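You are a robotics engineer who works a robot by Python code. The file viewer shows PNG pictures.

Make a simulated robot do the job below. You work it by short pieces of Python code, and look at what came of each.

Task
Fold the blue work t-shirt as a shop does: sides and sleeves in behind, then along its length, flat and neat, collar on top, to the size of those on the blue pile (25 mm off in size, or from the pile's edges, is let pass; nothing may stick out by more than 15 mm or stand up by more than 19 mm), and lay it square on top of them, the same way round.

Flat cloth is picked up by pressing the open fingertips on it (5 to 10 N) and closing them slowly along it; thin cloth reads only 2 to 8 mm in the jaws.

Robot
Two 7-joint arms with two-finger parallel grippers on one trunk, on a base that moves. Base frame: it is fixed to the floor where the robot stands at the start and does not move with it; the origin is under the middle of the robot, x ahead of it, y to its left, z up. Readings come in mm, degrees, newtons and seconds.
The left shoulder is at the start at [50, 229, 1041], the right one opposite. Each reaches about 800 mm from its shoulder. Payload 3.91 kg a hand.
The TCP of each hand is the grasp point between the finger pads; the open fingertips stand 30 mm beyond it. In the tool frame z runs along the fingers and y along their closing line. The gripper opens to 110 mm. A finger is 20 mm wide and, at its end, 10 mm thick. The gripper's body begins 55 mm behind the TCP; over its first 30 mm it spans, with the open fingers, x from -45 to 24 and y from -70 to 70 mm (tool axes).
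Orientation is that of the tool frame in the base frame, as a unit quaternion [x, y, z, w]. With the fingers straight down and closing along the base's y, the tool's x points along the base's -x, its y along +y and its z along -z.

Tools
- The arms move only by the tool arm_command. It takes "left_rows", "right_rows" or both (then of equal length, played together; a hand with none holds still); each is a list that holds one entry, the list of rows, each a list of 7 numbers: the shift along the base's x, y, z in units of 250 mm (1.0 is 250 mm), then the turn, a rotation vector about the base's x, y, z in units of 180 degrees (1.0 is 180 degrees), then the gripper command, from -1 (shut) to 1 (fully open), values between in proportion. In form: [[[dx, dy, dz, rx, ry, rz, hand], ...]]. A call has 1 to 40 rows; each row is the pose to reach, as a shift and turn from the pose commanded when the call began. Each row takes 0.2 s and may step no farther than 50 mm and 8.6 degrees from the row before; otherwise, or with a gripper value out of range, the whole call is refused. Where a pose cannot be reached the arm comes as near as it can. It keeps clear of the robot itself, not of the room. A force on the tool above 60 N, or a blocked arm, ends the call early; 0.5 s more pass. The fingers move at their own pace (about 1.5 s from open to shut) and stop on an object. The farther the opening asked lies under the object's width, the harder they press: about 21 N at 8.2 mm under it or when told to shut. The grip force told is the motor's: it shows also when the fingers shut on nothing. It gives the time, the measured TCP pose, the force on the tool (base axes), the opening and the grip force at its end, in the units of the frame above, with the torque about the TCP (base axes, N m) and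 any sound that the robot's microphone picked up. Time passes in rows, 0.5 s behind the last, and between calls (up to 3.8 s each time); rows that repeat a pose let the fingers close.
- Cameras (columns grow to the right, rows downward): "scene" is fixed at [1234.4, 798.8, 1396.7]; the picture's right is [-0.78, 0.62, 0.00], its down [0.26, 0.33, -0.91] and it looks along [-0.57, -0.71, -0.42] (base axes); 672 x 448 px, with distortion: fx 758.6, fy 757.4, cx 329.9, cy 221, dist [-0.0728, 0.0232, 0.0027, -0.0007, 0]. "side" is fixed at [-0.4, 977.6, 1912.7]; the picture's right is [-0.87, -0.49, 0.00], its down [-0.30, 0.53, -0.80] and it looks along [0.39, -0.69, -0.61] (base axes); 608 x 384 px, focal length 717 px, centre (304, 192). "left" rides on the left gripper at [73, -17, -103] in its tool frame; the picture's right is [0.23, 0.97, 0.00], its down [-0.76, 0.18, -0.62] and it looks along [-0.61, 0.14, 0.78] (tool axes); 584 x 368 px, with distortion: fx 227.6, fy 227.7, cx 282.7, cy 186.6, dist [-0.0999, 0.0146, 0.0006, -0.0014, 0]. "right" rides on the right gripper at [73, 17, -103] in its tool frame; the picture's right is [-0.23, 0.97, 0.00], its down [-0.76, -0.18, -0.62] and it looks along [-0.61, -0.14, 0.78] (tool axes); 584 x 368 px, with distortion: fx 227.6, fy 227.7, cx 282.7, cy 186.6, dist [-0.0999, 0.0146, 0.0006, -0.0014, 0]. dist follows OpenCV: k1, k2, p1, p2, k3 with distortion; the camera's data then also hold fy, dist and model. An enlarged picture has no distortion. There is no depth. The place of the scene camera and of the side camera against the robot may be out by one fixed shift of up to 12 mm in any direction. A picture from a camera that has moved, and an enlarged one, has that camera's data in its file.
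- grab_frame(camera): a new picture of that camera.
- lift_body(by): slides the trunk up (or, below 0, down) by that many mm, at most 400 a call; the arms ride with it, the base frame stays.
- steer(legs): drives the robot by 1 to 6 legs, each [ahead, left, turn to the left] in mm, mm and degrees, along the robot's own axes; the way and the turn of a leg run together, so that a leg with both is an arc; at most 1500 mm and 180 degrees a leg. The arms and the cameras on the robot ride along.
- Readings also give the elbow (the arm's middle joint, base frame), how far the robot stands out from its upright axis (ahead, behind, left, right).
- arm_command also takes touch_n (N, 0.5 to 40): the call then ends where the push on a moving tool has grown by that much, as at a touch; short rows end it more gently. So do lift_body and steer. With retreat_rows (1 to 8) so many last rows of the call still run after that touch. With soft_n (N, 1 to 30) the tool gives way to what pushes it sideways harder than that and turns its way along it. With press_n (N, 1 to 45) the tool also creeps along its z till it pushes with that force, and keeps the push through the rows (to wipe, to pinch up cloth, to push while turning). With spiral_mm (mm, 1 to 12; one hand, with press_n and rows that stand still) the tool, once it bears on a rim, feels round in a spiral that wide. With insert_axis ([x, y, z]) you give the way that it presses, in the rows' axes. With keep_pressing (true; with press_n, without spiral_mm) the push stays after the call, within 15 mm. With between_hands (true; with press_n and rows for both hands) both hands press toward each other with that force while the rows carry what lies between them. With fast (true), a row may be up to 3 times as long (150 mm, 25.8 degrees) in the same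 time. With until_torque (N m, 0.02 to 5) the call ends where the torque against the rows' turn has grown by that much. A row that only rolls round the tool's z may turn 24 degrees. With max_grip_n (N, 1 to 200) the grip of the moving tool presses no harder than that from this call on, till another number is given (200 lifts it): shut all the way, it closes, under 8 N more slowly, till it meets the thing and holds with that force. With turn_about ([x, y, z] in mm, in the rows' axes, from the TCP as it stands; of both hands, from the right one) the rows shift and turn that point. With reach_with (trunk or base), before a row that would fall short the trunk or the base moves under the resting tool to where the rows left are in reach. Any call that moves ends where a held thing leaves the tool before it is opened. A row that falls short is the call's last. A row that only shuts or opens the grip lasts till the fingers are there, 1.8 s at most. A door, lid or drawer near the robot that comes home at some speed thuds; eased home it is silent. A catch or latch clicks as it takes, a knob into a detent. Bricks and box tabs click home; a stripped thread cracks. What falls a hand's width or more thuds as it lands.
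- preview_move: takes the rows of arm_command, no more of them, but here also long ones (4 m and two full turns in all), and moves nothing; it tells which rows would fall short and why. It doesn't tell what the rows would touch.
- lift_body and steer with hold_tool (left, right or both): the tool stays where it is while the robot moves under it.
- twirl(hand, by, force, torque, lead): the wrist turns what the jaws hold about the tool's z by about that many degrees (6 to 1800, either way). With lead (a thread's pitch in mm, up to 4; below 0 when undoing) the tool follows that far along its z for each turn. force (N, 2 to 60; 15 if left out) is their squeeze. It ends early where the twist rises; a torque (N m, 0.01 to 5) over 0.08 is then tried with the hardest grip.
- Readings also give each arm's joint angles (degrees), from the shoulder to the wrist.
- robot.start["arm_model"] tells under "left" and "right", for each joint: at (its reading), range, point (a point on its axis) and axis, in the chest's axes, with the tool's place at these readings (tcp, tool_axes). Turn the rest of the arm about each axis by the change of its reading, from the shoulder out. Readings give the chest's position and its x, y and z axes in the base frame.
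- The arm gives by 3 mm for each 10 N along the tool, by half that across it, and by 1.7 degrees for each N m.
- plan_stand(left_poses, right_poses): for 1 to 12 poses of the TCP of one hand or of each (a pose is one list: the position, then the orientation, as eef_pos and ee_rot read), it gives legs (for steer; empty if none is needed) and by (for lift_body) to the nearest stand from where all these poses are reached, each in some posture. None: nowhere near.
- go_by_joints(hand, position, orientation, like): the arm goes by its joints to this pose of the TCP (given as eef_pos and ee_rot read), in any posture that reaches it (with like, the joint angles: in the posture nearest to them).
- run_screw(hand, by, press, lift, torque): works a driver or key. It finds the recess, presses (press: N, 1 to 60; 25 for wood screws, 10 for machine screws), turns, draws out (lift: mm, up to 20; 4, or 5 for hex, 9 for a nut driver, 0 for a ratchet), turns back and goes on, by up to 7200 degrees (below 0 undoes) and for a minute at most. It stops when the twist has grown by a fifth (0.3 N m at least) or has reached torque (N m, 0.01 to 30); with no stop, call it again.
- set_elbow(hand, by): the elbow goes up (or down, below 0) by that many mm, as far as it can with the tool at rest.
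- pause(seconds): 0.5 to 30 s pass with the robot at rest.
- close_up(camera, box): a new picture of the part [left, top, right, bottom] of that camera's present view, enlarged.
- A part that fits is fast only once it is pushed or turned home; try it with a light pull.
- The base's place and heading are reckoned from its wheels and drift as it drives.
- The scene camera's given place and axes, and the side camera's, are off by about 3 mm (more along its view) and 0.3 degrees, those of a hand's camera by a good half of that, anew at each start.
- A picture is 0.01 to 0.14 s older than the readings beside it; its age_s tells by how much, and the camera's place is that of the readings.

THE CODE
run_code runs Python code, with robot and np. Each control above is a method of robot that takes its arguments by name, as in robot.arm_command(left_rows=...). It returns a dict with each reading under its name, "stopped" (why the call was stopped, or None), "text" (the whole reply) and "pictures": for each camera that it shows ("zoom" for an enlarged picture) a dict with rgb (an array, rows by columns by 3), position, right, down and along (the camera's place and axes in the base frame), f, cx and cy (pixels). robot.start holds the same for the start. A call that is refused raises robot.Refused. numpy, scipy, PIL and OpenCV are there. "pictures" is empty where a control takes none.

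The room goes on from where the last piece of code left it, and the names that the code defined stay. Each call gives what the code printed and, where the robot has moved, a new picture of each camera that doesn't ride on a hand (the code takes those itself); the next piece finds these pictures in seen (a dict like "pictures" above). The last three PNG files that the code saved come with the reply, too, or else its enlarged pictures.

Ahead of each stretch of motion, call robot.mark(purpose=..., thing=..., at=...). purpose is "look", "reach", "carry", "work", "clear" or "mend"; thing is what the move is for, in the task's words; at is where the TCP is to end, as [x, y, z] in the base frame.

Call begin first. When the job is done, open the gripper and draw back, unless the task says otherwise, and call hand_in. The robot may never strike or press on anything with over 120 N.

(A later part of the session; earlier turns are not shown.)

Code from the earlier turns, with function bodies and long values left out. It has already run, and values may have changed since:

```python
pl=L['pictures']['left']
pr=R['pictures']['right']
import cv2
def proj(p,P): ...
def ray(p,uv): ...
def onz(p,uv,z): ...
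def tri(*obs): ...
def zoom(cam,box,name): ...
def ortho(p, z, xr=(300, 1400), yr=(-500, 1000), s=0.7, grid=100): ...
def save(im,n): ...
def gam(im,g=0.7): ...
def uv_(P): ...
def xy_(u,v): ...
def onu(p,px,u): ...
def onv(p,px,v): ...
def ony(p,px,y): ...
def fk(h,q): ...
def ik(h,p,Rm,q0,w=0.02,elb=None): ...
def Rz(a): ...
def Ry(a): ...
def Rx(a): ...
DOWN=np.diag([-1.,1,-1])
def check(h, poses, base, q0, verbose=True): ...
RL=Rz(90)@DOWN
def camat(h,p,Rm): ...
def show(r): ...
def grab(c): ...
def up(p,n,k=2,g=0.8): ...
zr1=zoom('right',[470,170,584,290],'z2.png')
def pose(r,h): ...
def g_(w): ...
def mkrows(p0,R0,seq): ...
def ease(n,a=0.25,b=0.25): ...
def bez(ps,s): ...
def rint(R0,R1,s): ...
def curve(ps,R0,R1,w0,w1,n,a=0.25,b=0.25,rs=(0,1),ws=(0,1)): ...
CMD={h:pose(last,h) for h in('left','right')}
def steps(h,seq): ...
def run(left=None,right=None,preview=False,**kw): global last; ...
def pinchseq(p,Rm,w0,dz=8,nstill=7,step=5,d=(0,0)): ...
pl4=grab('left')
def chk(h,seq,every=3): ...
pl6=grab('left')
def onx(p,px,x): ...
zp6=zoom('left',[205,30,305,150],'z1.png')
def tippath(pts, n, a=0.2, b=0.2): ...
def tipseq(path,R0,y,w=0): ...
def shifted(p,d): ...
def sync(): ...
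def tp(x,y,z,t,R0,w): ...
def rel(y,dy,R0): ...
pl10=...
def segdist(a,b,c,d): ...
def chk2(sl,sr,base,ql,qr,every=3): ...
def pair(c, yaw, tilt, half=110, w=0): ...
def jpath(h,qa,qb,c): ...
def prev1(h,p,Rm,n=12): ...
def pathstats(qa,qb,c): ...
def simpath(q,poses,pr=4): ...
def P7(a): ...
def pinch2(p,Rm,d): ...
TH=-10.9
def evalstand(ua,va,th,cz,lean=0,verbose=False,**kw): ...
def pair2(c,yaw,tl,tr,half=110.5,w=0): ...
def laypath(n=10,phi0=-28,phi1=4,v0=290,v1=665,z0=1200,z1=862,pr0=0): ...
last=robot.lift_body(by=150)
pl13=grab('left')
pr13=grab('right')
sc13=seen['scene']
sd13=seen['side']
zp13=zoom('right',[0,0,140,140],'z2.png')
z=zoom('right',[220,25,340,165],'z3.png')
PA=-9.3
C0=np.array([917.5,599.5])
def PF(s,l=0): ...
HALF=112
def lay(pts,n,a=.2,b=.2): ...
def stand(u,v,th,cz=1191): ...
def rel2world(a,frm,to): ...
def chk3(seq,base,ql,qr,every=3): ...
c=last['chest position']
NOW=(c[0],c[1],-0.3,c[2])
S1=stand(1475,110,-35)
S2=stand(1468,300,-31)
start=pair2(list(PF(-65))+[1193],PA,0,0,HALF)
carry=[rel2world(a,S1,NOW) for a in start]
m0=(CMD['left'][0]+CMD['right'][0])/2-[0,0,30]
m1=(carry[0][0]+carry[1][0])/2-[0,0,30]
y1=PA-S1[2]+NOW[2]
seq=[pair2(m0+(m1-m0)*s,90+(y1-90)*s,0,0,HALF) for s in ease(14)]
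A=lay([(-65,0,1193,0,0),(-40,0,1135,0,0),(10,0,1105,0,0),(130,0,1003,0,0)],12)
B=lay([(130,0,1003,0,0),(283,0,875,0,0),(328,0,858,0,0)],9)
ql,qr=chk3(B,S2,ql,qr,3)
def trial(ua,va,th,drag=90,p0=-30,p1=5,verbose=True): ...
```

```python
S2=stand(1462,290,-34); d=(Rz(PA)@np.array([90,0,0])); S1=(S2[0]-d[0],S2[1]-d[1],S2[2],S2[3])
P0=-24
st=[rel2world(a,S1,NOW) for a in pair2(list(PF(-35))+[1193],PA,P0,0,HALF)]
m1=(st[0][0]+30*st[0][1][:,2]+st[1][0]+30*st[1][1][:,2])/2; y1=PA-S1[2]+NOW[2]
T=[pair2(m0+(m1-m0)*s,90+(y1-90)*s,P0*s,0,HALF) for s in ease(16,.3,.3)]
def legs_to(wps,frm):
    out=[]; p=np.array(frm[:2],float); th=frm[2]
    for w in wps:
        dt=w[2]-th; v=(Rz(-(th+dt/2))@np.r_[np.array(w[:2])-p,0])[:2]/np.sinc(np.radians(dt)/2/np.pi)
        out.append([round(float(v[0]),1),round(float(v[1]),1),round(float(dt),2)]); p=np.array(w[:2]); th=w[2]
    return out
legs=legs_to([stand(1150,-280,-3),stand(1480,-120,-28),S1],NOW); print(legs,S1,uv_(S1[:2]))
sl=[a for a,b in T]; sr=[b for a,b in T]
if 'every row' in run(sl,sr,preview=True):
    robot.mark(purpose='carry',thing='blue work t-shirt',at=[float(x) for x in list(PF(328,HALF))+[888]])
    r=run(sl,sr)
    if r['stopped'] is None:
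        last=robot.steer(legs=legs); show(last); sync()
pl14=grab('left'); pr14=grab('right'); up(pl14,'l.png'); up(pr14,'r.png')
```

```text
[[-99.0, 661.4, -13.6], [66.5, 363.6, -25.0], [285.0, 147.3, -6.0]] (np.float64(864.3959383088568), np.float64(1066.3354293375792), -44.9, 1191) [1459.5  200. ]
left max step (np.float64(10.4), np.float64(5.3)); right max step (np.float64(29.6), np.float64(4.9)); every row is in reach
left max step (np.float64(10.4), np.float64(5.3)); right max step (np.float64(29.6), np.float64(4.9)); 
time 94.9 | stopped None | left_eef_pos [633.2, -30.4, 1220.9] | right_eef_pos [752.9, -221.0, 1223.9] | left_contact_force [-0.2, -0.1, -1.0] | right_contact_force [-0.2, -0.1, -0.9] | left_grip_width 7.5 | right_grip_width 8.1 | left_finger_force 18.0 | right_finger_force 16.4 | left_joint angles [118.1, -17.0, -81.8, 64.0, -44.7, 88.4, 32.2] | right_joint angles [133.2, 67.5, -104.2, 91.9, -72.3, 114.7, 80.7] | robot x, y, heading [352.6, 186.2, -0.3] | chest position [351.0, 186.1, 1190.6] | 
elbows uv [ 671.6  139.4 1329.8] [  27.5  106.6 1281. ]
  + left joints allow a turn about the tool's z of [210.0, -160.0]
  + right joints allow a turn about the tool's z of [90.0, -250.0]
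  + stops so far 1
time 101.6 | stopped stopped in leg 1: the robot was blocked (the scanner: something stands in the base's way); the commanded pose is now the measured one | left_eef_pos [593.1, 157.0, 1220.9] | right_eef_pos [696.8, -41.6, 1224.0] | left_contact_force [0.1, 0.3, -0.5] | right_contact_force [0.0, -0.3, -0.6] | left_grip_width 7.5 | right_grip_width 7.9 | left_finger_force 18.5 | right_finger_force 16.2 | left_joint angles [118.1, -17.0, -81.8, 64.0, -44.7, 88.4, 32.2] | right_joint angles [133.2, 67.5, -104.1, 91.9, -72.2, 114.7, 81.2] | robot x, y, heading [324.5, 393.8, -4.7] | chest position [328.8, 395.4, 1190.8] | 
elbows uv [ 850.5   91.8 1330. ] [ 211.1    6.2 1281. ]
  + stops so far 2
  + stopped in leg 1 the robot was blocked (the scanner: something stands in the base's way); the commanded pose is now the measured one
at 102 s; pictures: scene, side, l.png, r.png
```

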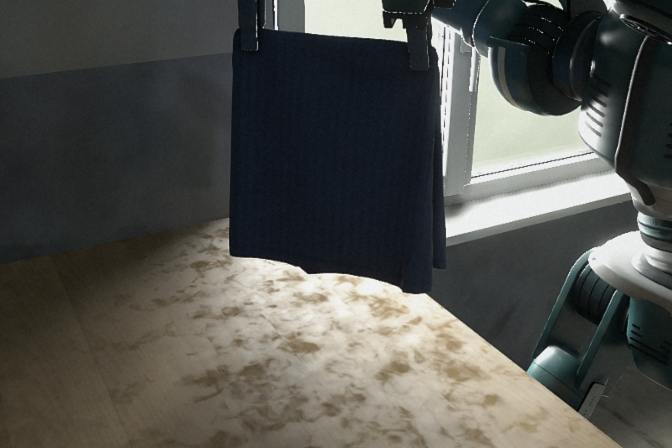

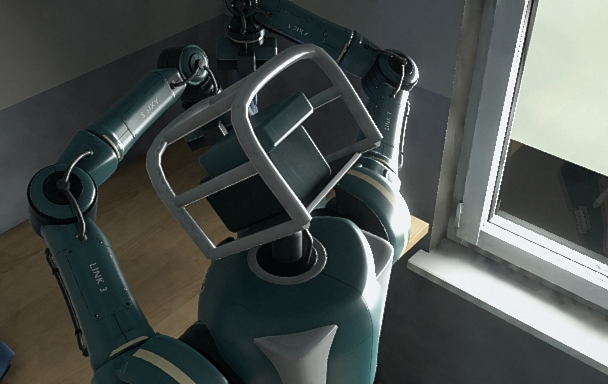

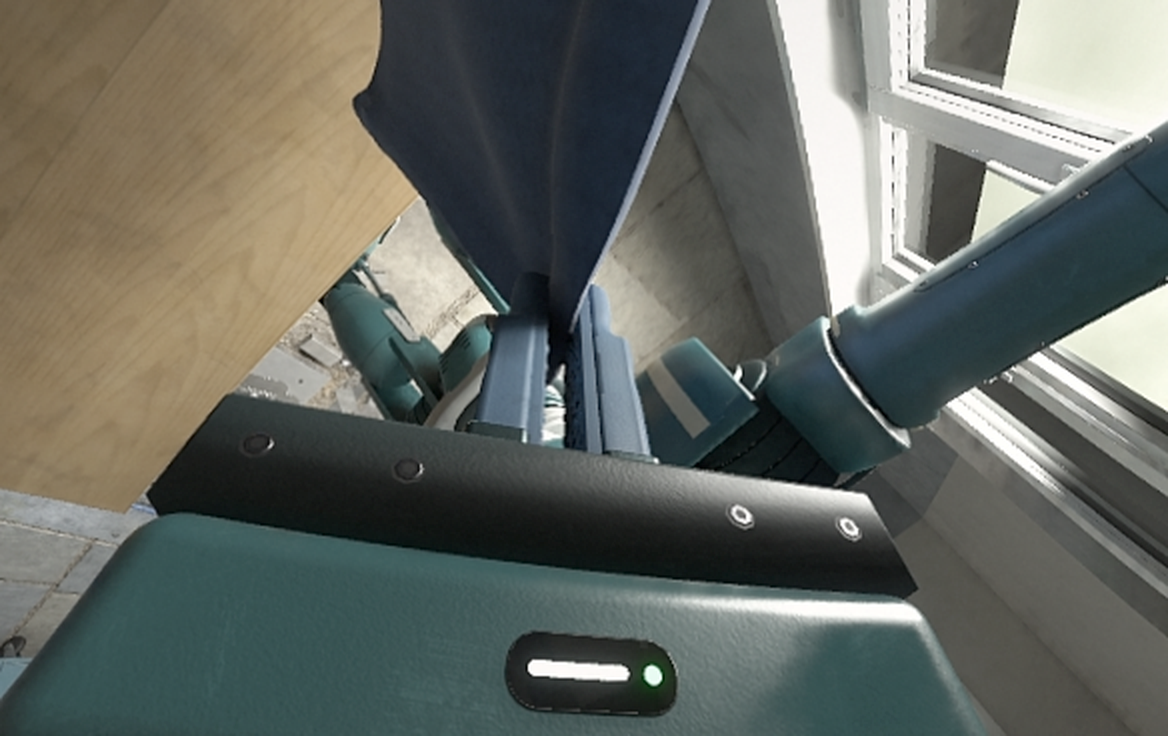

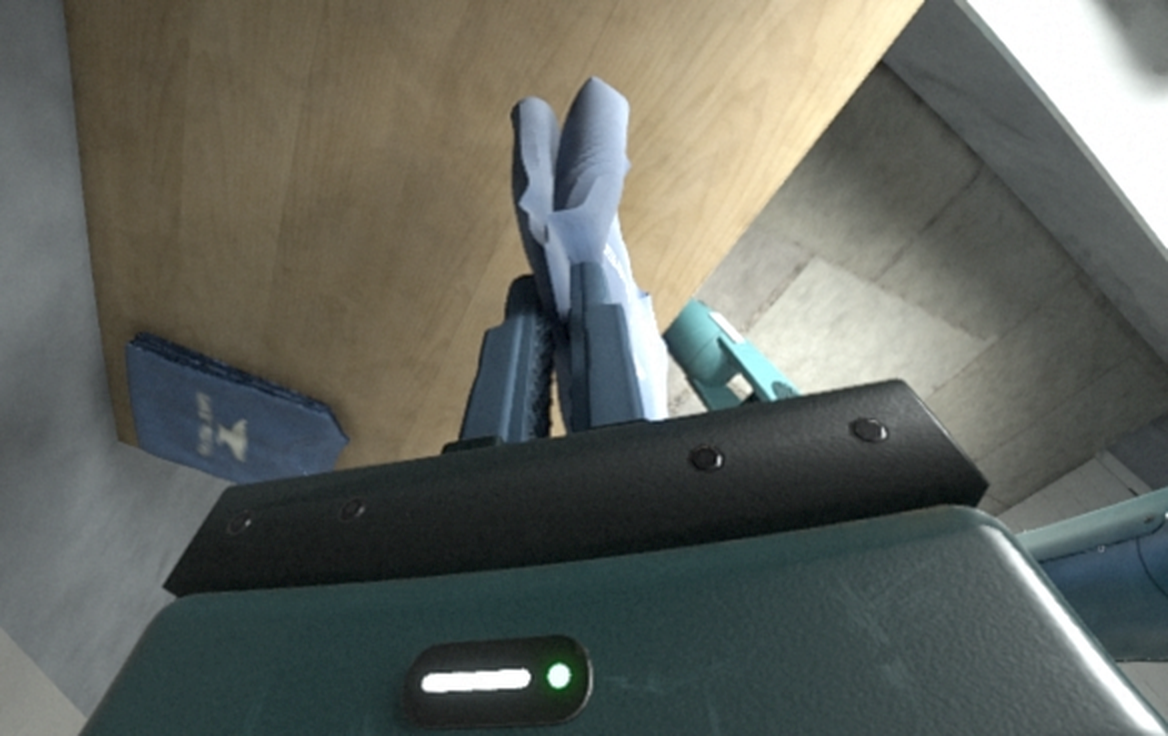

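```python
print(last['text'])
def fl(p): 
    im=gam(ortho(p,0,xr=(-600,1500),yr=(-600,2000),s=0.23,grid=500)); 
    cv2.circle(im,(int((2000-394)*.23),int((1500-325)*.23)),4,(255,0,0),-1); return im
save(np.vstack([np.hstack([fl(pl),fl(pr)]),np.hstack([fl(pl6),fl(pl13)])]),'o1.png')
save(np.vstack([np.hstack([fl(pl4),fl(pl10)]),np.hstack([fl(pl14),fl(pr13)])]),'o2.png')
```

```text
time: 101.6
left_eef_pos: [593.1, 157.0, 1220.9]
left_ee_rot: [0.848, -0.487, -0.105, 0.179]
left_contact_force: [0.1, 0.3, -0.5]
left_ft_torque: [-0.03, -0.01, 0.09]
left_grip_width: 7.5
left_finger_force: 18.5
left_joint angles: [118.1, -17.0, -81.8, 64.0, -44.7, 88.4, 32.2]
left_elbow: [643.0, 488.8, 1330.0]
right_eef_pos: [696.8, -41.6, 1224.0]
right_ee_rot: [0.868, -0.497, 0.003, -0.003]
right_contact_force: [0.0, -0.3, -0.6]
right_ft_torque: [0.06, 0.0, 0.05]
right_grip_width: 7.9
right_finger_force: 16.2
right_joint angles: [133.2, 67.5, -104.1, 91.9, -72.2, 114.7, 81.2]
right_elbow: [438.0, -122.9, 1281.0]
trunk travel left (down, up): [-411.0, 92.0]
robot x, y, heading: [324.5, 393.8, -4.7]
stands out: [460.0, 300.0, 300.0, 570.0]
chest position: [328.8, 395.4, 1190.8]
chest axes: [[0.9964, -0.0843, -0.0001], [0.0843, 0.9964, 0.0001], [0.0001, -0.0001, 1.0]]
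stops so far: 2
stopped in leg 1: the robot was blocked (the scanner: something stands in the base's way); the commanded pose is now the measured one
at 102 s; pictures: o1.png, o2.png
```

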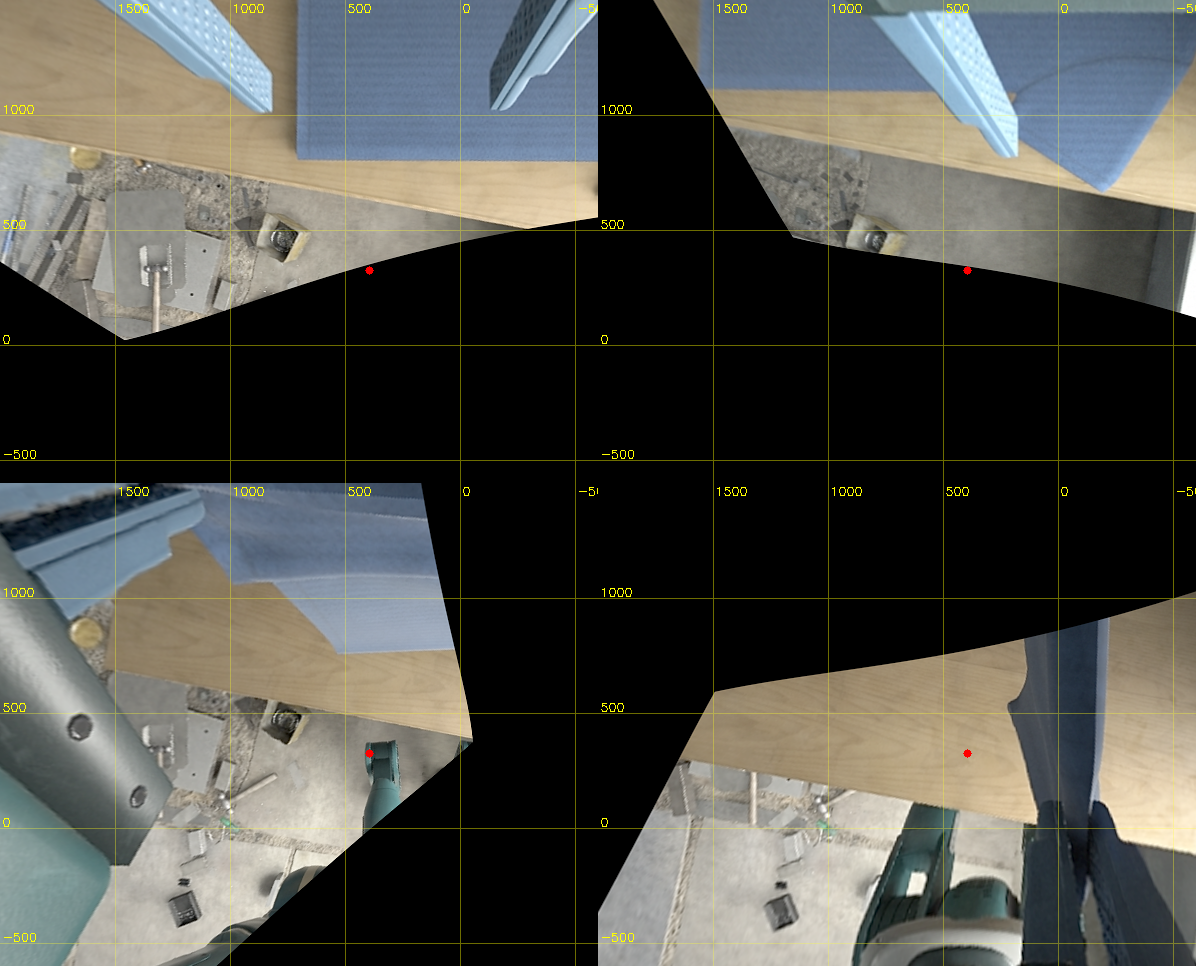

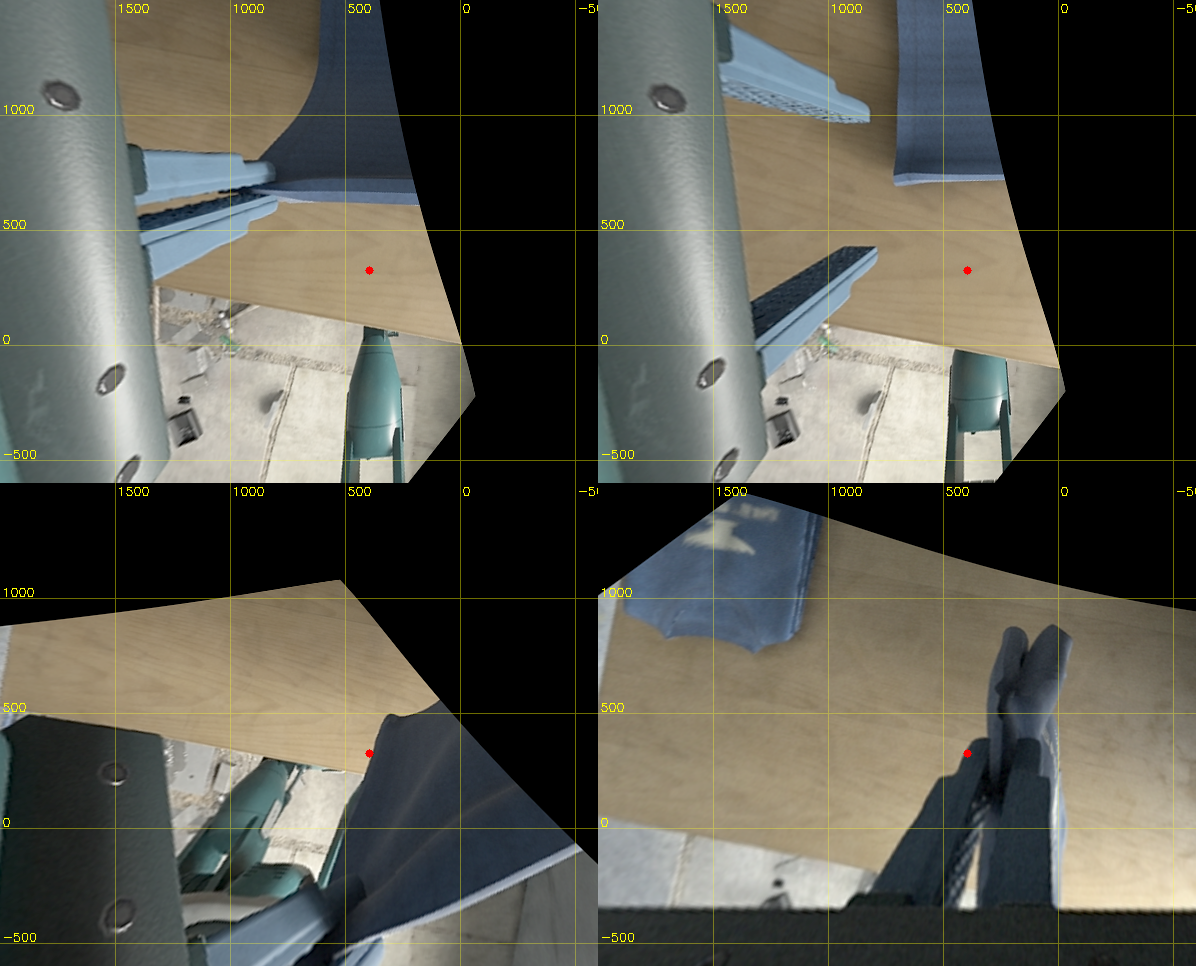

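```python
bx0=np.array(last['robot x, y, heading'])
def standof(r):
    if r.get('legs') is None: return None
    pos=bx0[:2].copy(); th=bx0[2]
    for f,l,t in r['legs']:
        pos+=(Rz(th+t/2)@np.array([f,l,0]))[:2]*(np.sinc(np.radians(t)/2/np.pi)); th+=t
    return uv_(pos).round().tolist(),round(float(th+10.9))
import time as _t
def probe(u,v,th=0):
    # poses that pin the stand down: both arms stretched out sideways-forward
    b=xy_(u,v); R=Rz(th+TH); c=np.r_[b,1190]
    Lp=[P7((c+R@np.array([50+330,229+470,-190]),R@DOWN))]; Rp=[P7((c+R@np.array([50+330,-229-470,-190]),R@DOWN))]
    t=_t.time(); r=robot.plan_stand(left_poses=Lp,right_poses=Rp); print((u,v,th),'->',standof(r),r.get('by'),'%.1fs'%(_t.time()-t))
for u,v in[(850,-350),(1000,-350),(1150,-350),(1300,-350),(1500,-300),(1550,0),(1000,-600),(1300,-600),(850,-200)]: probe(u,v)
```

```text
(850, -350, 0) -> None None 0.2s
(1000, -350, 0) -> None None 0.1s
(1150, -350, 0) -> None None 0.2s
(1300, -350, 0) -> None None 0.2s
(1500, -300, 0) -> None None 0.1s
(1550, 0, 0) -> ([1516.0, 387.0], 6) 0.0 0.1s
(1000, -600, 0) -> None None 0.1s
(1300, -600, 0) -> None None 0.2s
(850, -200, 0) -> None None 0.2s
at 102 s; pictures: scene, side
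```

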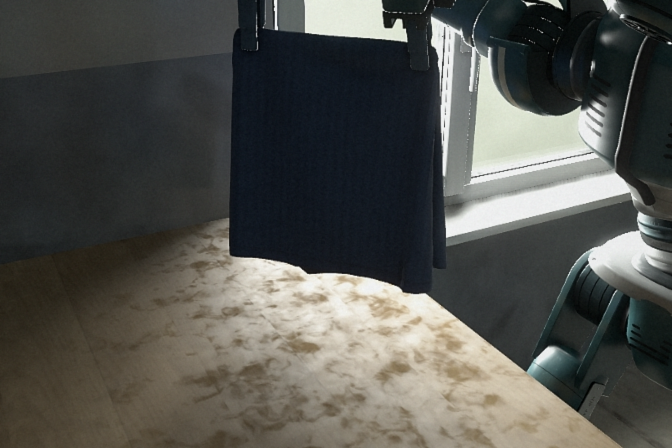

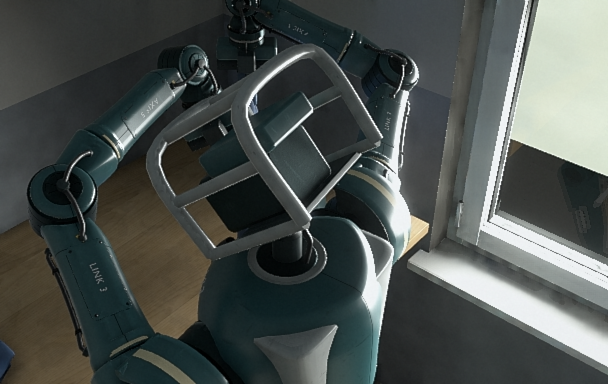

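```python
def probe1(u,v,h='left',z=1000):
    P=[P7((np.r_[xy_(u,v),z],Rz(TH)@DOWN))]
    r=robot.plan_stand(**{h+'_poses':P}); print(h,(u,v),'->',standof(r),r.get('by'),r.get('legs'))
for v in(200,-200,-600,-1000):
    for u in(1400,1600,1800,2100): probe1(u,v)
for u in(900,1100,1300): probe1(u,400,'right')
```

```text
left (1400, 200) -> ([1441.0, 395.0], 6) 0.0 [[675.0, 675.0, 0.0]]
left (1600, 200) -> ([1441.0, 395.0], 6) 0.0 [[675.0, 675.0, 0.0]]
left (1800, 200) -> ([1441.0, 395.0], 6) 0.0 [[675.0, 675.0, 0.0]]
left (2100, 200) -> ([1441.0, 395.0], 6) 0.0 [[675.0, 675.0, 0.0]]
left (1400, -200) -> ([697.0, -203.0], 6) 0.0 []
left (1600, -200) -> ([1441.0, 395.0], 36) 0.0 [[675.0, 675.0, 0.0], [0.0, 0.0, 30.0]]
left (1800, -200) -> ([1590.0, 379.0], 36) 0.0 [[675.0, 825.0, 0.0], [0.0, 0.0, 30.0]]
left (2100, -200) -> ([1590.0, 379.0], 66) 0.0 [[675.0, 825.0, 0.0], [0.0, 0.0, 60.0]]
left (1400, -600) -> ([747.0, -435.0], 6) 0.0 [[-225.0, 75.0, 0.0]]
left (1600, -600) -> ([1817.0, -1004.0], -24) 0.0 [[-675.0, 1200.0, 0.0], [0.0, 0.0, -30.0]]
left (1800, -600) -> ([1817.0, -1004.0], 6) 0.0 [[-675.0, 1200.0, 0.0]]
left (2100, -600) -> ([1817.0, -1004.0], 6) 0.0 [[-675.0, 1200.0, 0.0]]
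left (1400, -1000) -> ([682.0, -1031.0], 6) 0.0 [[-825.0, 75.0, 0.0]]
left (1600, -1000) -> ([956.0, -1287.0], 6) 0.0 [[-1050.0, 375.0, 0.0]]
left (1800, -1000) -> ([1247.0, -1394.0], 6) 0.0 [[-1125.0, 675.0, 0.0]]
left (2100, -1000) -> ([1636.0, -1286.0], 6) 0.0 [[-975.0, 1050.0, 0.0]]
right (900, 400) -> ([689.0, -278.0], 96) 0.0 [[-75.0, 0.0, 0.0], [0.0, 0.0, 90.0]]
right (1100, 400) -> ([1441.0, 395.0], 6) -200.0 [[675.0, 675.0, 0.0]]
right (1300, 400) -> ([1516.0, 387.0], 6) -300.0 [[675.0, 750.0, 0.0]]
at 102 s; pictures: scene, side
```

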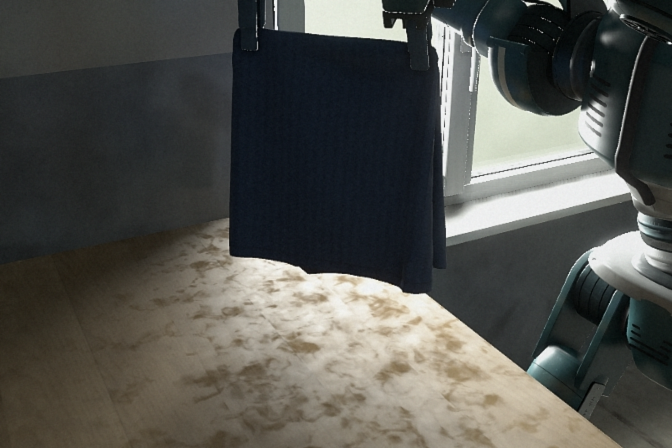

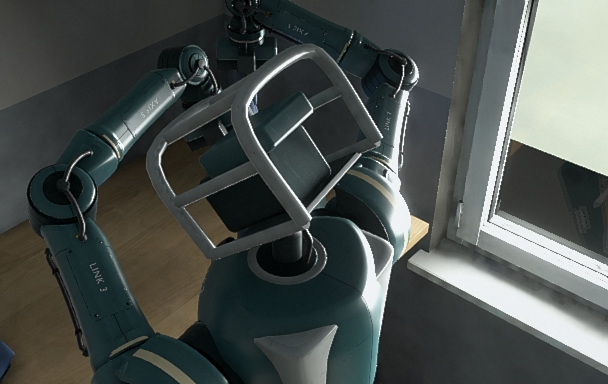

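```python
def probe2(f,l,rad=540):
    R=Rz(bx0[2]); c=np.r_[bx0[:2],1190]+R@np.array([f,l,0])
    def ps(sg): return [P7((c+R@np.array([50+rad*np.cos(np.radians(a)),sg*(229+rad*np.sin(np.radians(a))),-190]),R@DOWN)) for a in(10,80,140)]
    r=robot.plan_stand(left_poses=ps(1),right_poses=ps(-1)); return r.get('legs'),r.get('by')
t=_t.time()
for f,l in[(-225,0),(-600,0),(-1050,375),(675,675),(0,450),(-675,1200),(-1500,0),(0,1800),(675,1500)]: print((f,l),probe2(f,l))
print(_t.time()-t)
```

```text
(-225, 0) ([[-225.0, 0.0, 0.0]], 0.0)
(-600, 0) ([[-600.0, 0.0, 0.0]], 0.0)
(-1050, 375) ([[-1050.0, 375.0, 0.0]], 0.0)
(675, 675) ([[675.0, 675.0, 0.0]], 0.0)
(0, 450) (None, None)
(-675, 1200) ([[-675.0, 1200.0, 0.0]], 0.0)
(-1500, 0) (None, None)
(0, 1800) (None, None)
(675, 1500) (None, None)
1.6074862480163574
at 102 s; pictures: scene, side
```

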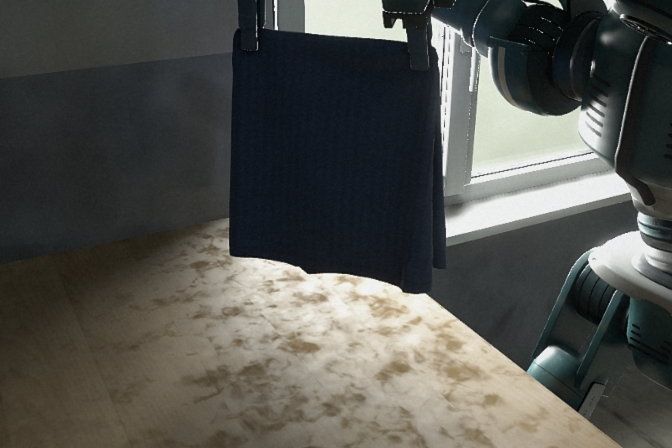

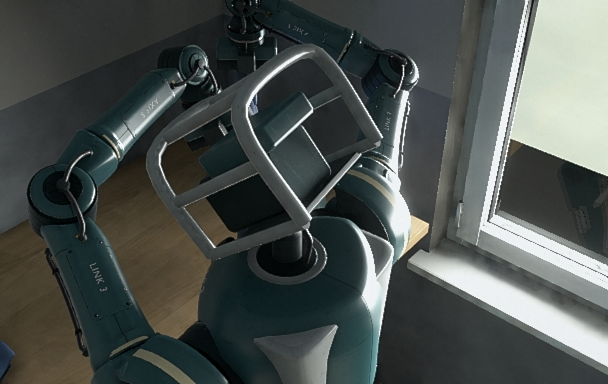

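```python
FREE={}
t=_t.time()
fs=list(range(900,-1275,-75)); ls=list(range(1200,-225,-75))
for f in fs:
    row=''
    for l in ls:
        if _t.time()-t>150: row+='?'; continue
        lg,by=probe2(f,l)
        ok=lg is not None and ((not lg and f==0 and l==0) or (lg and abs(lg[0][0]-f)<1 and abs(lg[0][1]-l)<1))
        FREE[(f,l)]=bool(ok); row+='.' if ok else ('#' if lg is None else 'o')
    print('%6d'%f,row)
print(ls)
```

```text
900 ###################
   825 ###################
   750 ###################
   675 #####...###########
   600 ###################
   525 ###################
   450 ###################
   375 ###################
   300 ###################
   225 ###################
   150 ###################
    75 ###################
     0 ################...
   -75 ################...
  -150 ################...
  -225 ###############....
  -300 ###############....
  -375 ###############....
  -450 ################...
  -525 ################...
  -600 ################...
  -675 .###############...
  -750 .###############...
  -825 ..#############....
  -900 ..#############....
  -975 ...##########......
 -1050 ...#######.........
 -1125 .....##............
 -1200 ...................
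[1200, 1125, 1050, 975, 900, 825, 750, 675, 600, 525, 450, 375, 300, 225, 150, 75, 0, -75, -150]
at 102 s; pictures: scene, side
```

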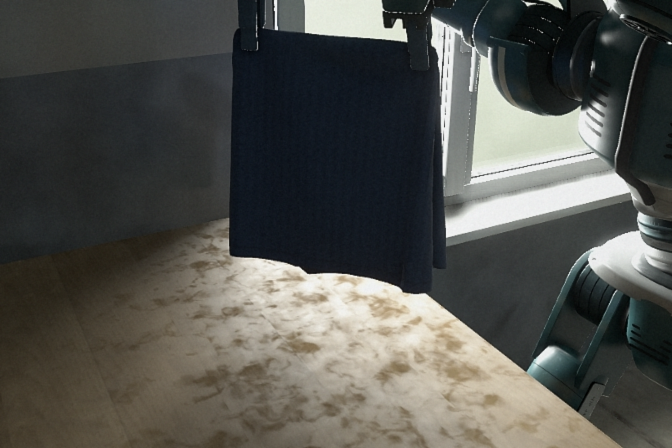

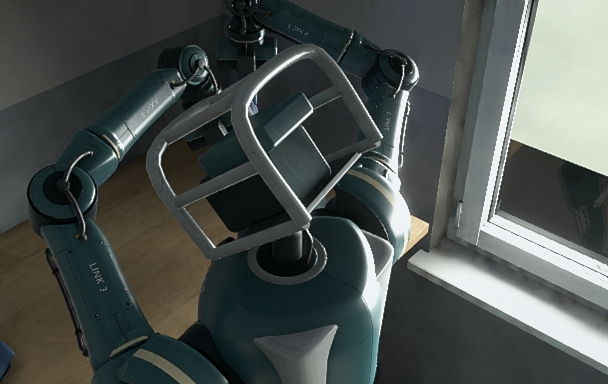

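```python
def tri_o(*obs): return tri(*[(p,proj(p,[[x,y,z]])[0]) for p,(x,y,z) in obs])
print('horn',tri_o((zp6,(1080,527,826)),(zp13,(1070,527,822)),(pl4,(1091,538,821)),(zr1,(1066,525,825))))
print('heel',tri_o((zp6,(1093,644,826)),(zp13,(1085,646,822)),(pl4,(1106,657,821)),(zr1,(1079,642,825))))
print('text S',tri_o((zp6,(1135,487,826)),(zp13,(1126,488,822))))
zp14=zoom('right',[50,155,190,250],'z2.png'); save(gam(ortho(zp14,832,xr=(860,1360),yr=(360,800),s=2,grid=50)),'o1.png')
c=last['chest position']; NOW=(c[0],c[1],last['robot x, y, heading'][2],c[2]); print(NOW,uv_(c), np.degrees(np.arctan2(last['chest axes'][1][0],last['chest axes'][0][0])))
SB=stand(674,-144,15,1051); print(SB)
def pair3(s,l,z,tl,tr,ll=0,lr=0,hl_=HALF,hr_=HALF,w=0,wr=None):
    R=Rz(PA); c=np.r_[PF(s,l),z]; d=R@np.array([0,1.,0])
    A=R@Ry(-tl)@Rx(ll)@RL; B=R@Ry(-tr)@Rx(lr)@RL   # lean>0: fingers point to the left
    return (c+hl_*d-30*A[:,2],A,w),(c-hr_*d-30*B[:,2],B,w if wr is None else wr)
def lay3(pts,n,a=.2,b=.2): return [pair3(*x) for x in tippath(pts,n,a,b)]
st=[rel2world(a,SB,NOW) for a in pair3(-200,0,1193,20,20)]
m0=(CMD['left'][0]+30*CMD['left'][1][:,2]+CMD['right'][0]+30*CMD['right'][1][:,2])/2
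d0=CMD['left'][0]+30*CMD['left'][1][:,2]-CMD['right'][0]-30*CMD['right'][1][:,2]; y0=np.degrees(np.arctan2(-d0[0],d0[1])); print(m0,y0,np.linalg.norm(d0))
m1=(st[0][0]+30*st[0][1][:,2]+st[1][0]+30*st[1][1][:,2])/2; y1=PA-SB[2]+NOW[2]; print(m1,y1)
T=[pair2(bez([m0,(m0+m1)/2+[60,0,0],m1],s),y0+(y1-y0)*s,P0+(20-P0)*s,20*s,HALF) for s in ease(26,.3,.3)]
ql,qr=chk3(T,NOW,np.array(last['left_joint angles']),np.array(last['right_joint angles']),7)
for dz in(-47,-94,-140): ql,qr=chk3(T[-1:],NOW[:3]+(NOW[3]+dz,),ql,qr)
LP=[(-200,0,1193,20,20,0,0),(-190,0,1140,21,21,0,0),(-160,0,1095,22,22,0,0),(-100,0,1065,24,24,0,2),(150,0,880,34,34,0,14),(185,0,858,36,36,0,16)]
ql,qr=chk3(lay3(LP,24),SB,ql,qr,4)
run([a for a,b in T],[b for a,b in T],preview=True)
```

```text
horn (array([1071.2,  525.2,  828.3]), [array([4.5, 1.3]), array([-6.3, -1.5]), array([ 2.1, -1.5]), array([0.9, 6.7])])
heel (array([1085.3,  641.6,  828.2]), [array([3.4, 1. ]), array([-4.3, -0.9]), array([ 2.4, -0.5]), array([-1.1,  7.6])])
text S (array([1125.6,  482.6,  832.4]), [array([ 2.6, -1.3]), array([-6.8, -2.3])])
(328.8, 395.4, -4.7, 1190.8) [ 699.4 -199.  1190.8] 4.835968586608239
(np.float64(378.0419802696377), np.float64(360.06978868994594), 4.1, 1051)
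[ 639.8   54.7 1193.7] 30.751306852561143 223.98361777516587
[ 708.4  611.6 1193. ] -18.1
  L [ 316. -112.   32.] [118.  -1. -83.  80. -48.  94.  24.] e0 elb [ 935.   99. 1339.] R [ 408. -317.   33.] [ 134.   61. -105.  100.  -66.  106.  103.] e0 [494. 423.]
  L [364. 110.  33.] [118.  34. -81. 105. -60. 106.  -4.] e0 elb [1113.   43. 1320.] R [ 391. -112.   32.] [ 136.   35. -102.  108.  -60.   88.  151.] e0 [401. 391.]
  L [378. 310.  31.] [115.  70. -76. 115. -75. 108. -50.] e0 elb [1228.  -96. 1248.] R [341.  89.  31.] [ 161.   -8. -118.   92.  -33.   69.  171.] e0 [360. 454.]
  L [377. 358.  30.] [115.  79. -75. 114. -77. 105. -64.] e0 elb [1238. -136. 1229.] R [325. 140.  30.] [ 168.  -21. -121.   82.  -21.   69.  171.] e0 [366. 486.]
  L [377. 358.  77.] [119.  73. -73. 107. -75. 112. -64.] e0 elb [1232. -115. 1202.] R [325. 140.  77.] [ 168.  -20. -120.   75.  -20.   77.  169.] e0 [394. 508.]
  L [377. 358. 124.] [133.  68. -83.  99. -71. 114. -66.] e0 elb [1221. -109. 1190.] R [325. 140. 124.] [ 168.  -20. -120.   66.  -20.   86.  166.] e0 [426. 533.]
  L [377. 358. 170.] [148.  62. -97.  90. -67. 114. -70.] e0 elb [1205. -115. 1187.] R [325. 140. 170.] [ 167.  -21. -120.   55.  -20.   95.  162.] e0 [460. 560.]
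  L [384. 356. 125.] [145.  68. -99.  99. -69. 109. -68.] e0 elb [1198. -149. 1161.] R [332. 138. 125.] [ 168.  -20. -121.   66.  -21.   85.  165.] e0 [428. 533.]
  L [453. 340.  51.] [ 135.   67. -103.  101.  -76.   92.  -68.] e0 elb [1202. -127. 1147.] R [401. 121.  51.] [ 161.  -20. -128.   75.  -26.   70.  165.] e0 [420. 510.]
  L [542. 319.  -8.] [ 124.   58. -107.   92.  -81.   77.  -70.] e0 elb [1192.  -72. 1146.] R [489.  98.  -8.] [ 150.  -20. -137.   75.  -33.   55.  162.] e0 [453. 510.]
  L [625. 299. -77.] [ 112.   48. -108.   78.  -84.   62.  -73.] e0 elb [1172.   -9. 1127.] R [572.  76. -78.] [ 136.  -19. -146.   69.  -40.   42.  160.] e0 [499. 524.]
  L [ 707.  279. -144.] [  99.   34. -106.   55.  -82.   51.  -82.] e0 elb [1128.   61. 1087.] R [ 654.   54. -144.] [ 117.  -15. -146.   55.  -55.   37.  158.] e0 [560. 559.]
  L [ 744.  270. -169.] [  93.   25. -103.   38.  -78.   49.  -91.] e0 elb [1092.   95. 1060.] R [ 691.   44. -170.] [ 108.  -14. -146.   44.  -57.   35.  152.] e0 [589. 580.]
left max step (np.float64(33.4), np.float64(3.6)); right max step (np.float64(32.0), np.float64(2.9)); right hand would fall short: row 22, 23, 24, 25, 26 (row 22: the arm would meet the robot's body; short by 22.0 mm and 2.0 degrees; no clear posture reaches the last pose from here; it does with the base -71.0 mm ahead and 71.0 to the left and the trunk moved by -150.0; with reach_with the robot looks for a place from which the rows are in reach)
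at 102 s; pictures: scene, side, z2.png, o1.png
```

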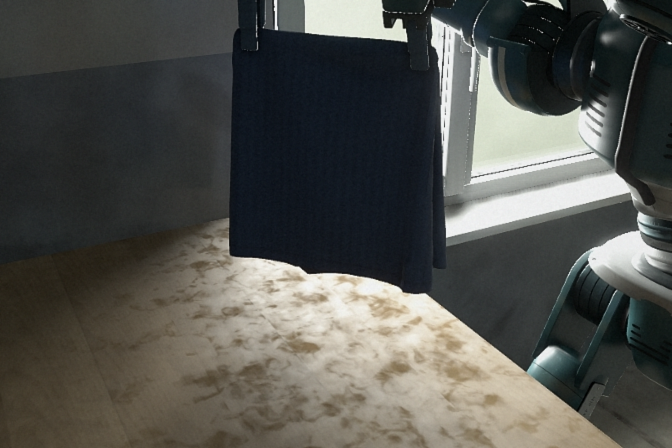

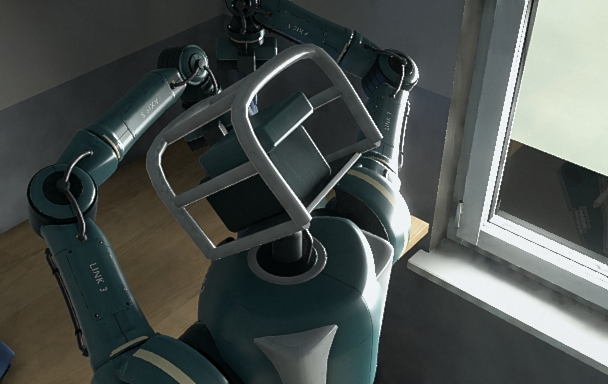

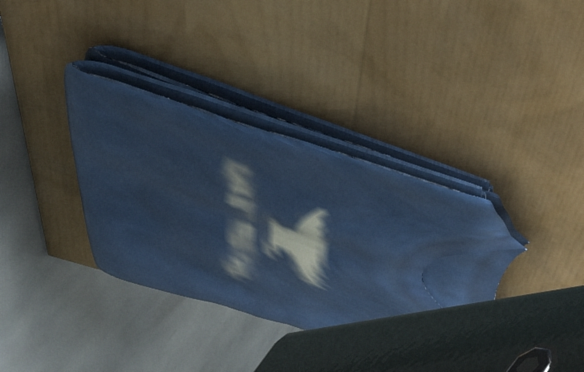

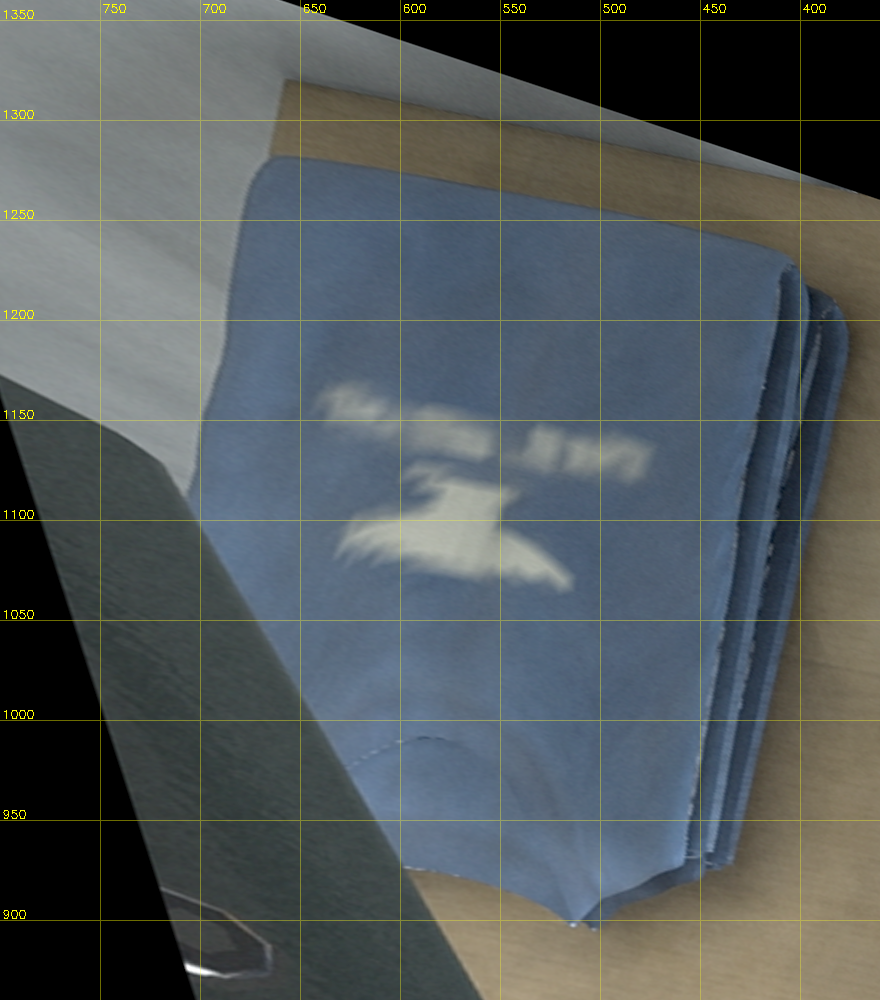

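```python
PA=-9.8
def plan(th,lr0,lr1,s0=-190,send=180,t1=37,verbose=True):
    SBh=stand(674,-144,th,1191); SBl=SBh[:3]+(1131,)
    stw=pair3(s0,0,1193,15,5,0,lr0); st=[rel2world(a,SBh,NOW) for a in stw]
    m1=(st[0][0]+30*st[0][1][:,2]+st[1][0]+30*st[1][1][:,2])/2; y1=PA-SBh[2]+NOW[2]
    T=[]
    for s in ease(26,.3,.3):
        c=bez([m0,(m0+m1)/2+[60,0,0],m1],s); R=Rz(y0+(y1-y0)*s); d=R[:,1]
        A=R@Ry(-(P0+(15-P0)*s))@RL; B=R@Ry(-5*s)@Rx(lr0*s)@RL
        T.append(((c+HALF*d-30*A[:,2],A,0),(c-HALF*d-30*B[:,2],B,0)))
    LP=[(s0,0,1133,15,5,0,lr0),(s0+30,0,1095,17,8,0,lr0),(s0+90,0,1065,20,14,0,lr0),(send-35,0,880,t1-2,t1-3,0,lr1),(send,0,858,t1,t1,0,lr1)]
    Lp=lay3(LP,14,0,0)
    full=T+[tuple((lambda b:(b[0]+[0,0,60],b[1],b[2]))(rel2world(a,SBl,NOW)) for a in x) for x in Lp]
    print(th,lr0,lr1,end=': '); run([a for a,b in full],[b for a,b in full],preview=True)
    if verbose:
        ql,qr=chk3(T,NOW,np.array(last['left_joint angles']),np.array(last['right_joint angles']),99); chk3(Lp,SBl,ql,qr,5)
    return T,SBh,LP
for a in[(15,16,16),(18,14,14),(18,10,12),(20,10,10)]: plan(*a)
```

```text
15 16 16: left max step (np.float64(33.8), np.float64(3.5)); right max step (np.float64(33.6), np.float64(3.1)); every row is in reach
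  L [390. 356.  31.] [114.  74. -75. 109. -77. 109. -65.] e0 elb [1233. -111. 1238.] R [339. 130.  31.] [ 155.   -5. -117.   90.  -24.   58.  171.] e0 [389. 459.]
  L [515. 326. -65.] [100.  64. -83.  99. -91.  84. -68.] e0 elb [1208.  -79. 1160.] R [461. 100. -65.] [ 145.  -11. -133.   89.  -37.   41.  167.] e0 [425. 464.]
  L [ 637.  295. -170.] [  87.   48.  -87.   77. -101.   61.  -73.] e0 elb [1176.    3. 1122.] R [ 583.   69. -171.] [ 124.  -15. -146.   74.  -56.   29.  171.] e0 [502. 513.]
  L [ 739.  270. -249.] [ 78.  25. -84.  38. -96.  46. -92.] e0 elb [1091.   90. 1075.] R [ 684.   44. -250.] [  98.  -15. -146.   44.  -72.   30.  164.] e0 [590. 581.]
18 14 14: left max step (np.float64(33.8), np.float64(3.6)); right max step (np.float64(33.6), np.float64(3.1)); right hand would fall short: row 37, 38 (row 37: joint 3, 7 at its end (1 is at the shoulder); short by 21.0 mm and 2.0 degrees; another posture of the arm reaches the last pose; with reach_with the robot looks for a place from which the rows are in reach)
  L [408. 336.  31.] [113.  69. -76. 107. -77. 107. -66.] e0 elb [1226.  -90. 1245.] R [346. 113.  31.] [ 156.   -4. -120.   91.  -22.   60.  171.] e0 [397. 457.]
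  L [531. 298. -65.] [100.  59. -83.  97. -91.  84. -69.] e0 elb [1204.  -82. 1163.] R [466.  76. -65.] [ 146.  -10. -136.   90.  -35.   41.  168.] e0 [436. 459.]
  L [ 652.  262. -170.] [  87.   43.  -86.   73. -100.   61.  -74.] e0 elb [1168.    1. 1120.] R [ 586.   40. -170.] [ 124.  -12. -146.   75.  -57.   32.  171.] e3 [513. 509.]
  L [ 752.  231. -249.] [ 79.  17. -81.  28. -94.  46. -99.] e0 elb [1066.   94. 1075.] R [ 686.   10. -250.] [ 100.  -11. -146.   48.  -78.   31.  171.] e0 [602. 573.]
18 10 12: left max step (np.float64(33.8), np.float64(3.6)); right max step (np.float64(33.6), np.float64(3.1)); right hand would fall short: row 38 (row 38: joint 3, 7 at its end (1 is at the shoulder); short by 32.0 mm and 3.0 degrees; another posture of the arm reaches the last pose; with reach_with the robot looks for a place from which the rows are in reach)
  L [408. 336.  31.] [113.  69. -76. 107. -77. 107. -66.] e0 elb [1226.  -90. 1245.] R [347. 115.  32.] [ 156.   -7. -120.   87.  -22.   65.  171.] e0 [397. 471.]
  L [531. 298. -65.] [100.  59. -83.  97. -91.  84. -69.] e0 elb [1204.  -82. 1163.] R [467.  78. -65.] [ 146.  -12. -135.   87.  -35.   47.  168.] e0 [436. 471.]
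  L [ 652.  262. -170.] [  87.   43.  -86.   73. -100.   61.  -74.] e0 elb [1168.    1. 1120.] R [ 586.   41. -170.] [ 124.  -13. -146.   73.  -57.   35.  171.] e2 [513. 514.]
  L [ 752.  231. -249.] [ 79.  17. -81.  28. -94.  46. -99.] e0 elb [1066.   94. 1075.] R [ 686.   11. -250.] [ 100.  -12. -146.   46.  -77.   34.  170.] e0 [602. 577.]
20 10 10: left max step (np.float64(33.8), np.float64(3.7)); right max step (np.float64(33.6), np.float64(3.1)); right hand would fall short: row 36, 37, 38, 39 (row 36: joint 3, 7 at its end (1 is at the shoulder); short by 22.0 mm and 2.0 degrees; another posture of the arm reaches the last pose; with reach_with the robot looks for a place from which the rows are in reach)
  L [420. 321.  31.] [113.  66. -77. 105. -77. 106. -67.] e0 elb [1221.  -76. 1250.] R [350. 103.  32.] [ 157.   -6. -122.   89.  -21.   64.  171.] e0 [403. 465.]
  L [541. 280. -65.] [100.  56. -83.  95. -91.  83. -69.] e0 elb [1201.  -83. 1165.] R [469.  62. -65.] [ 147.  -11. -137.   89.  -34.   46.  168.] e0 [443. 465.]
  L [ 660.  239. -170.] [  87.   39.  -86.   71. -100.   61.  -76.] e0 elb [1162.    1. 1120.] R [ 587.   21. -170.] [ 124.  -12. -146.   73.  -57.   38.  171.] e4 [521. 513.]
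  L [ 760.  205. -249.] [  79.    9.  -79.   16.  -92.   46. -107.] e0 elb [1037.  102. 1077.] R [ 686.  -12. -249.] [ 100.  -11. -146.   48.  -78.   37.  171.] e1 [610. 574.]
at 102 s; pictures: scene, side
```

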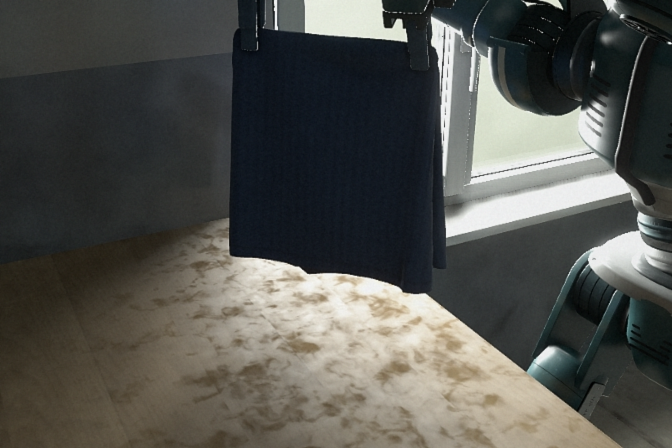

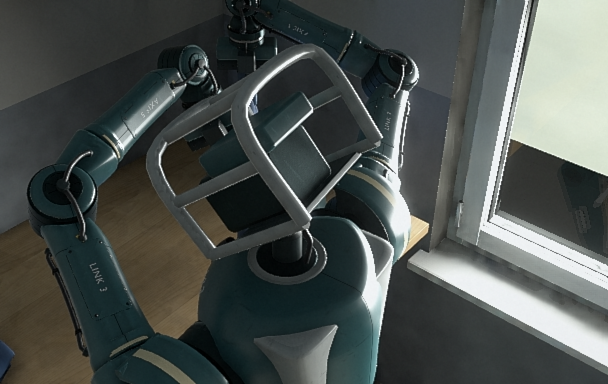

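```python
SBl=stand(674,-144,15,1131); Rb=Rz(SBl[2]); cc=np.array([SBl[0],SBl[1],SBl[3]])
for lr in(8,14):
  LP=[(-190,0,1133,15,5,0,lr),(-160,0,1095,17,8,0,lr),(-100,0,1065,20,14,0,lr),(145,0,880,35,34,0,14),(180,0,858,37,37,0,14)]
  Lp=lay3(LP,14,0,0)
  for q0 in([130,-5,-95,90,-50,75,150.],[110,-5,-75,90,-70,90,130.]):
    print(lr,q0); chk3(Lp,SBl,np.array([114,74,-75,109,-77,109,-65.]),np.array(q0),5) if True else None
    q,e1,e2,pts=ik('right',Rb.T@(Lp[0][1][0]-cc),Rb.T@Lp[0][1][1],np.array(q0)); print('   first',q.round(),pts[3].round())
```

```text
8 [130, -5, -95, 90, -50, 75, 150.0]
  L [515. 326. -65.] [100.  64. -83.  99. -91.  85. -68.] e0 elb [1208.  -79. 1160.] R [462. 103. -65.] [ 143.  -14. -132.   82.  -38.   51.  168.] e0 [425. 487.]
  L [ 637.  295. -170.] [  87.   48.  -87.   77. -101.   61.  -73.] e0 elb [1176.    3. 1121.] R [ 583.   71. -170.] [ 124.  -17. -146.   71.  -55.   34.  170.] e0 [502. 520.]
  L [ 739.  270. -249.] [ 78.  25. -83.  38. -96.  46. -92.] e0 elb [1091.   90. 1075.] R [ 684.   45. -250.] [  98.  -16. -146.   41.  -72.   32.  164.] e0 [590. 585.]
   first [ 151.  -11. -119.   85.  -27.   64.  171.] [ 204. -155.  260.]
8 [110, -5, -75, 90, -70, 90, 130.0]
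  L [515. 326. -65.] [100.  64. -83.  99. -91.  85. -68.] e0 elb [1208.  -79. 1160.] R [462. 103. -65.] [ 143.  -14. -132.   82.  -38.   51.  168.] e0 [425. 487.]
  L [ 637.  295. -170.] [  87.   48.  -87.   77. -101.   61.  -73.] e0 elb [1176.    3. 1121.] R [ 583.   71. -170.] [ 124.  -17. -146.   71.  -55.   34.  170.] e0 [502. 520.]
  L [ 739.  270. -249.] [ 78.  25. -83.  38. -96.  46. -92.] e0 elb [1091.   90. 1075.] R [ 684.   45. -250.] [  98.  -16. -146.   41.  -72.   32.  164.] e0 [590. 585.]
   first [ 151.  -11. -119.   85.  -27.   64.  171.] [ 204. -155.  260.]
14 [130, -5, -95, 90, -50, 75, 150.0]
  L [515. 326. -65.] [100.  64. -83.  99. -91.  85. -68.] e0 elb [1208.  -79. 1160.] R [461. 101. -65.] [ 144.  -11. -133.   87.  -38.   43.  168.] e0 [425. 470.]
  L [ 637.  295. -170.] [  87.   48.  -87.   77. -101.   61.  -73.] e0 elb [1176.    3. 1121.] R [ 583.   70. -170.] [ 124.  -16. -146.   72.  -55.   32.  170.] e0 [502. 517.]
  L [ 739.  270. -249.] [ 78.  25. -83.  38. -96.  46. -92.] e0 elb [1091.   90. 1075.] R [ 684.   45. -250.] [  98.  -16. -146.   41.  -72.   32.  164.] e0 [590. 585.]
   first [ 152.   -7. -119.   90.  -27.   56.  171.] [ 201. -175.  266.]
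14 [110, -5, -75, 90, -70, 90, 130.0]
  L [515. 326. -65.] [100.  64. -83.  99. -91.  85. -68.] e0 elb [1208.  -79. 1160.] R [461. 101. -65.] [ 144.  -11. -133.   87.  -38.   43.  168.] e0 [425. 470.]
  L [ 637.  295. -170.] [  87.   48.  -87.   77. -101.   61.  -73.] e0 elb [1176.    3. 1121.] R [ 583.   70. -170.] [ 124.  -16. -146.   72.  -55.   32.  170.] e0 [502. 517.]
  L [ 739.  270. -249.] [ 78.  25. -83.  38. -96.  46. -92.] e0 elb [1091.   90. 1075.] R [ 684.   45. -250.] [  98.  -16. -146.   41.  -72.   32.  164.] e0 [590. 585.]
   first [ 152.   -7. -119.   90.  -27.   56.  171.] [ 201. -175.  266.]
at 102 s; pictures: none, as the robot has not moved
```

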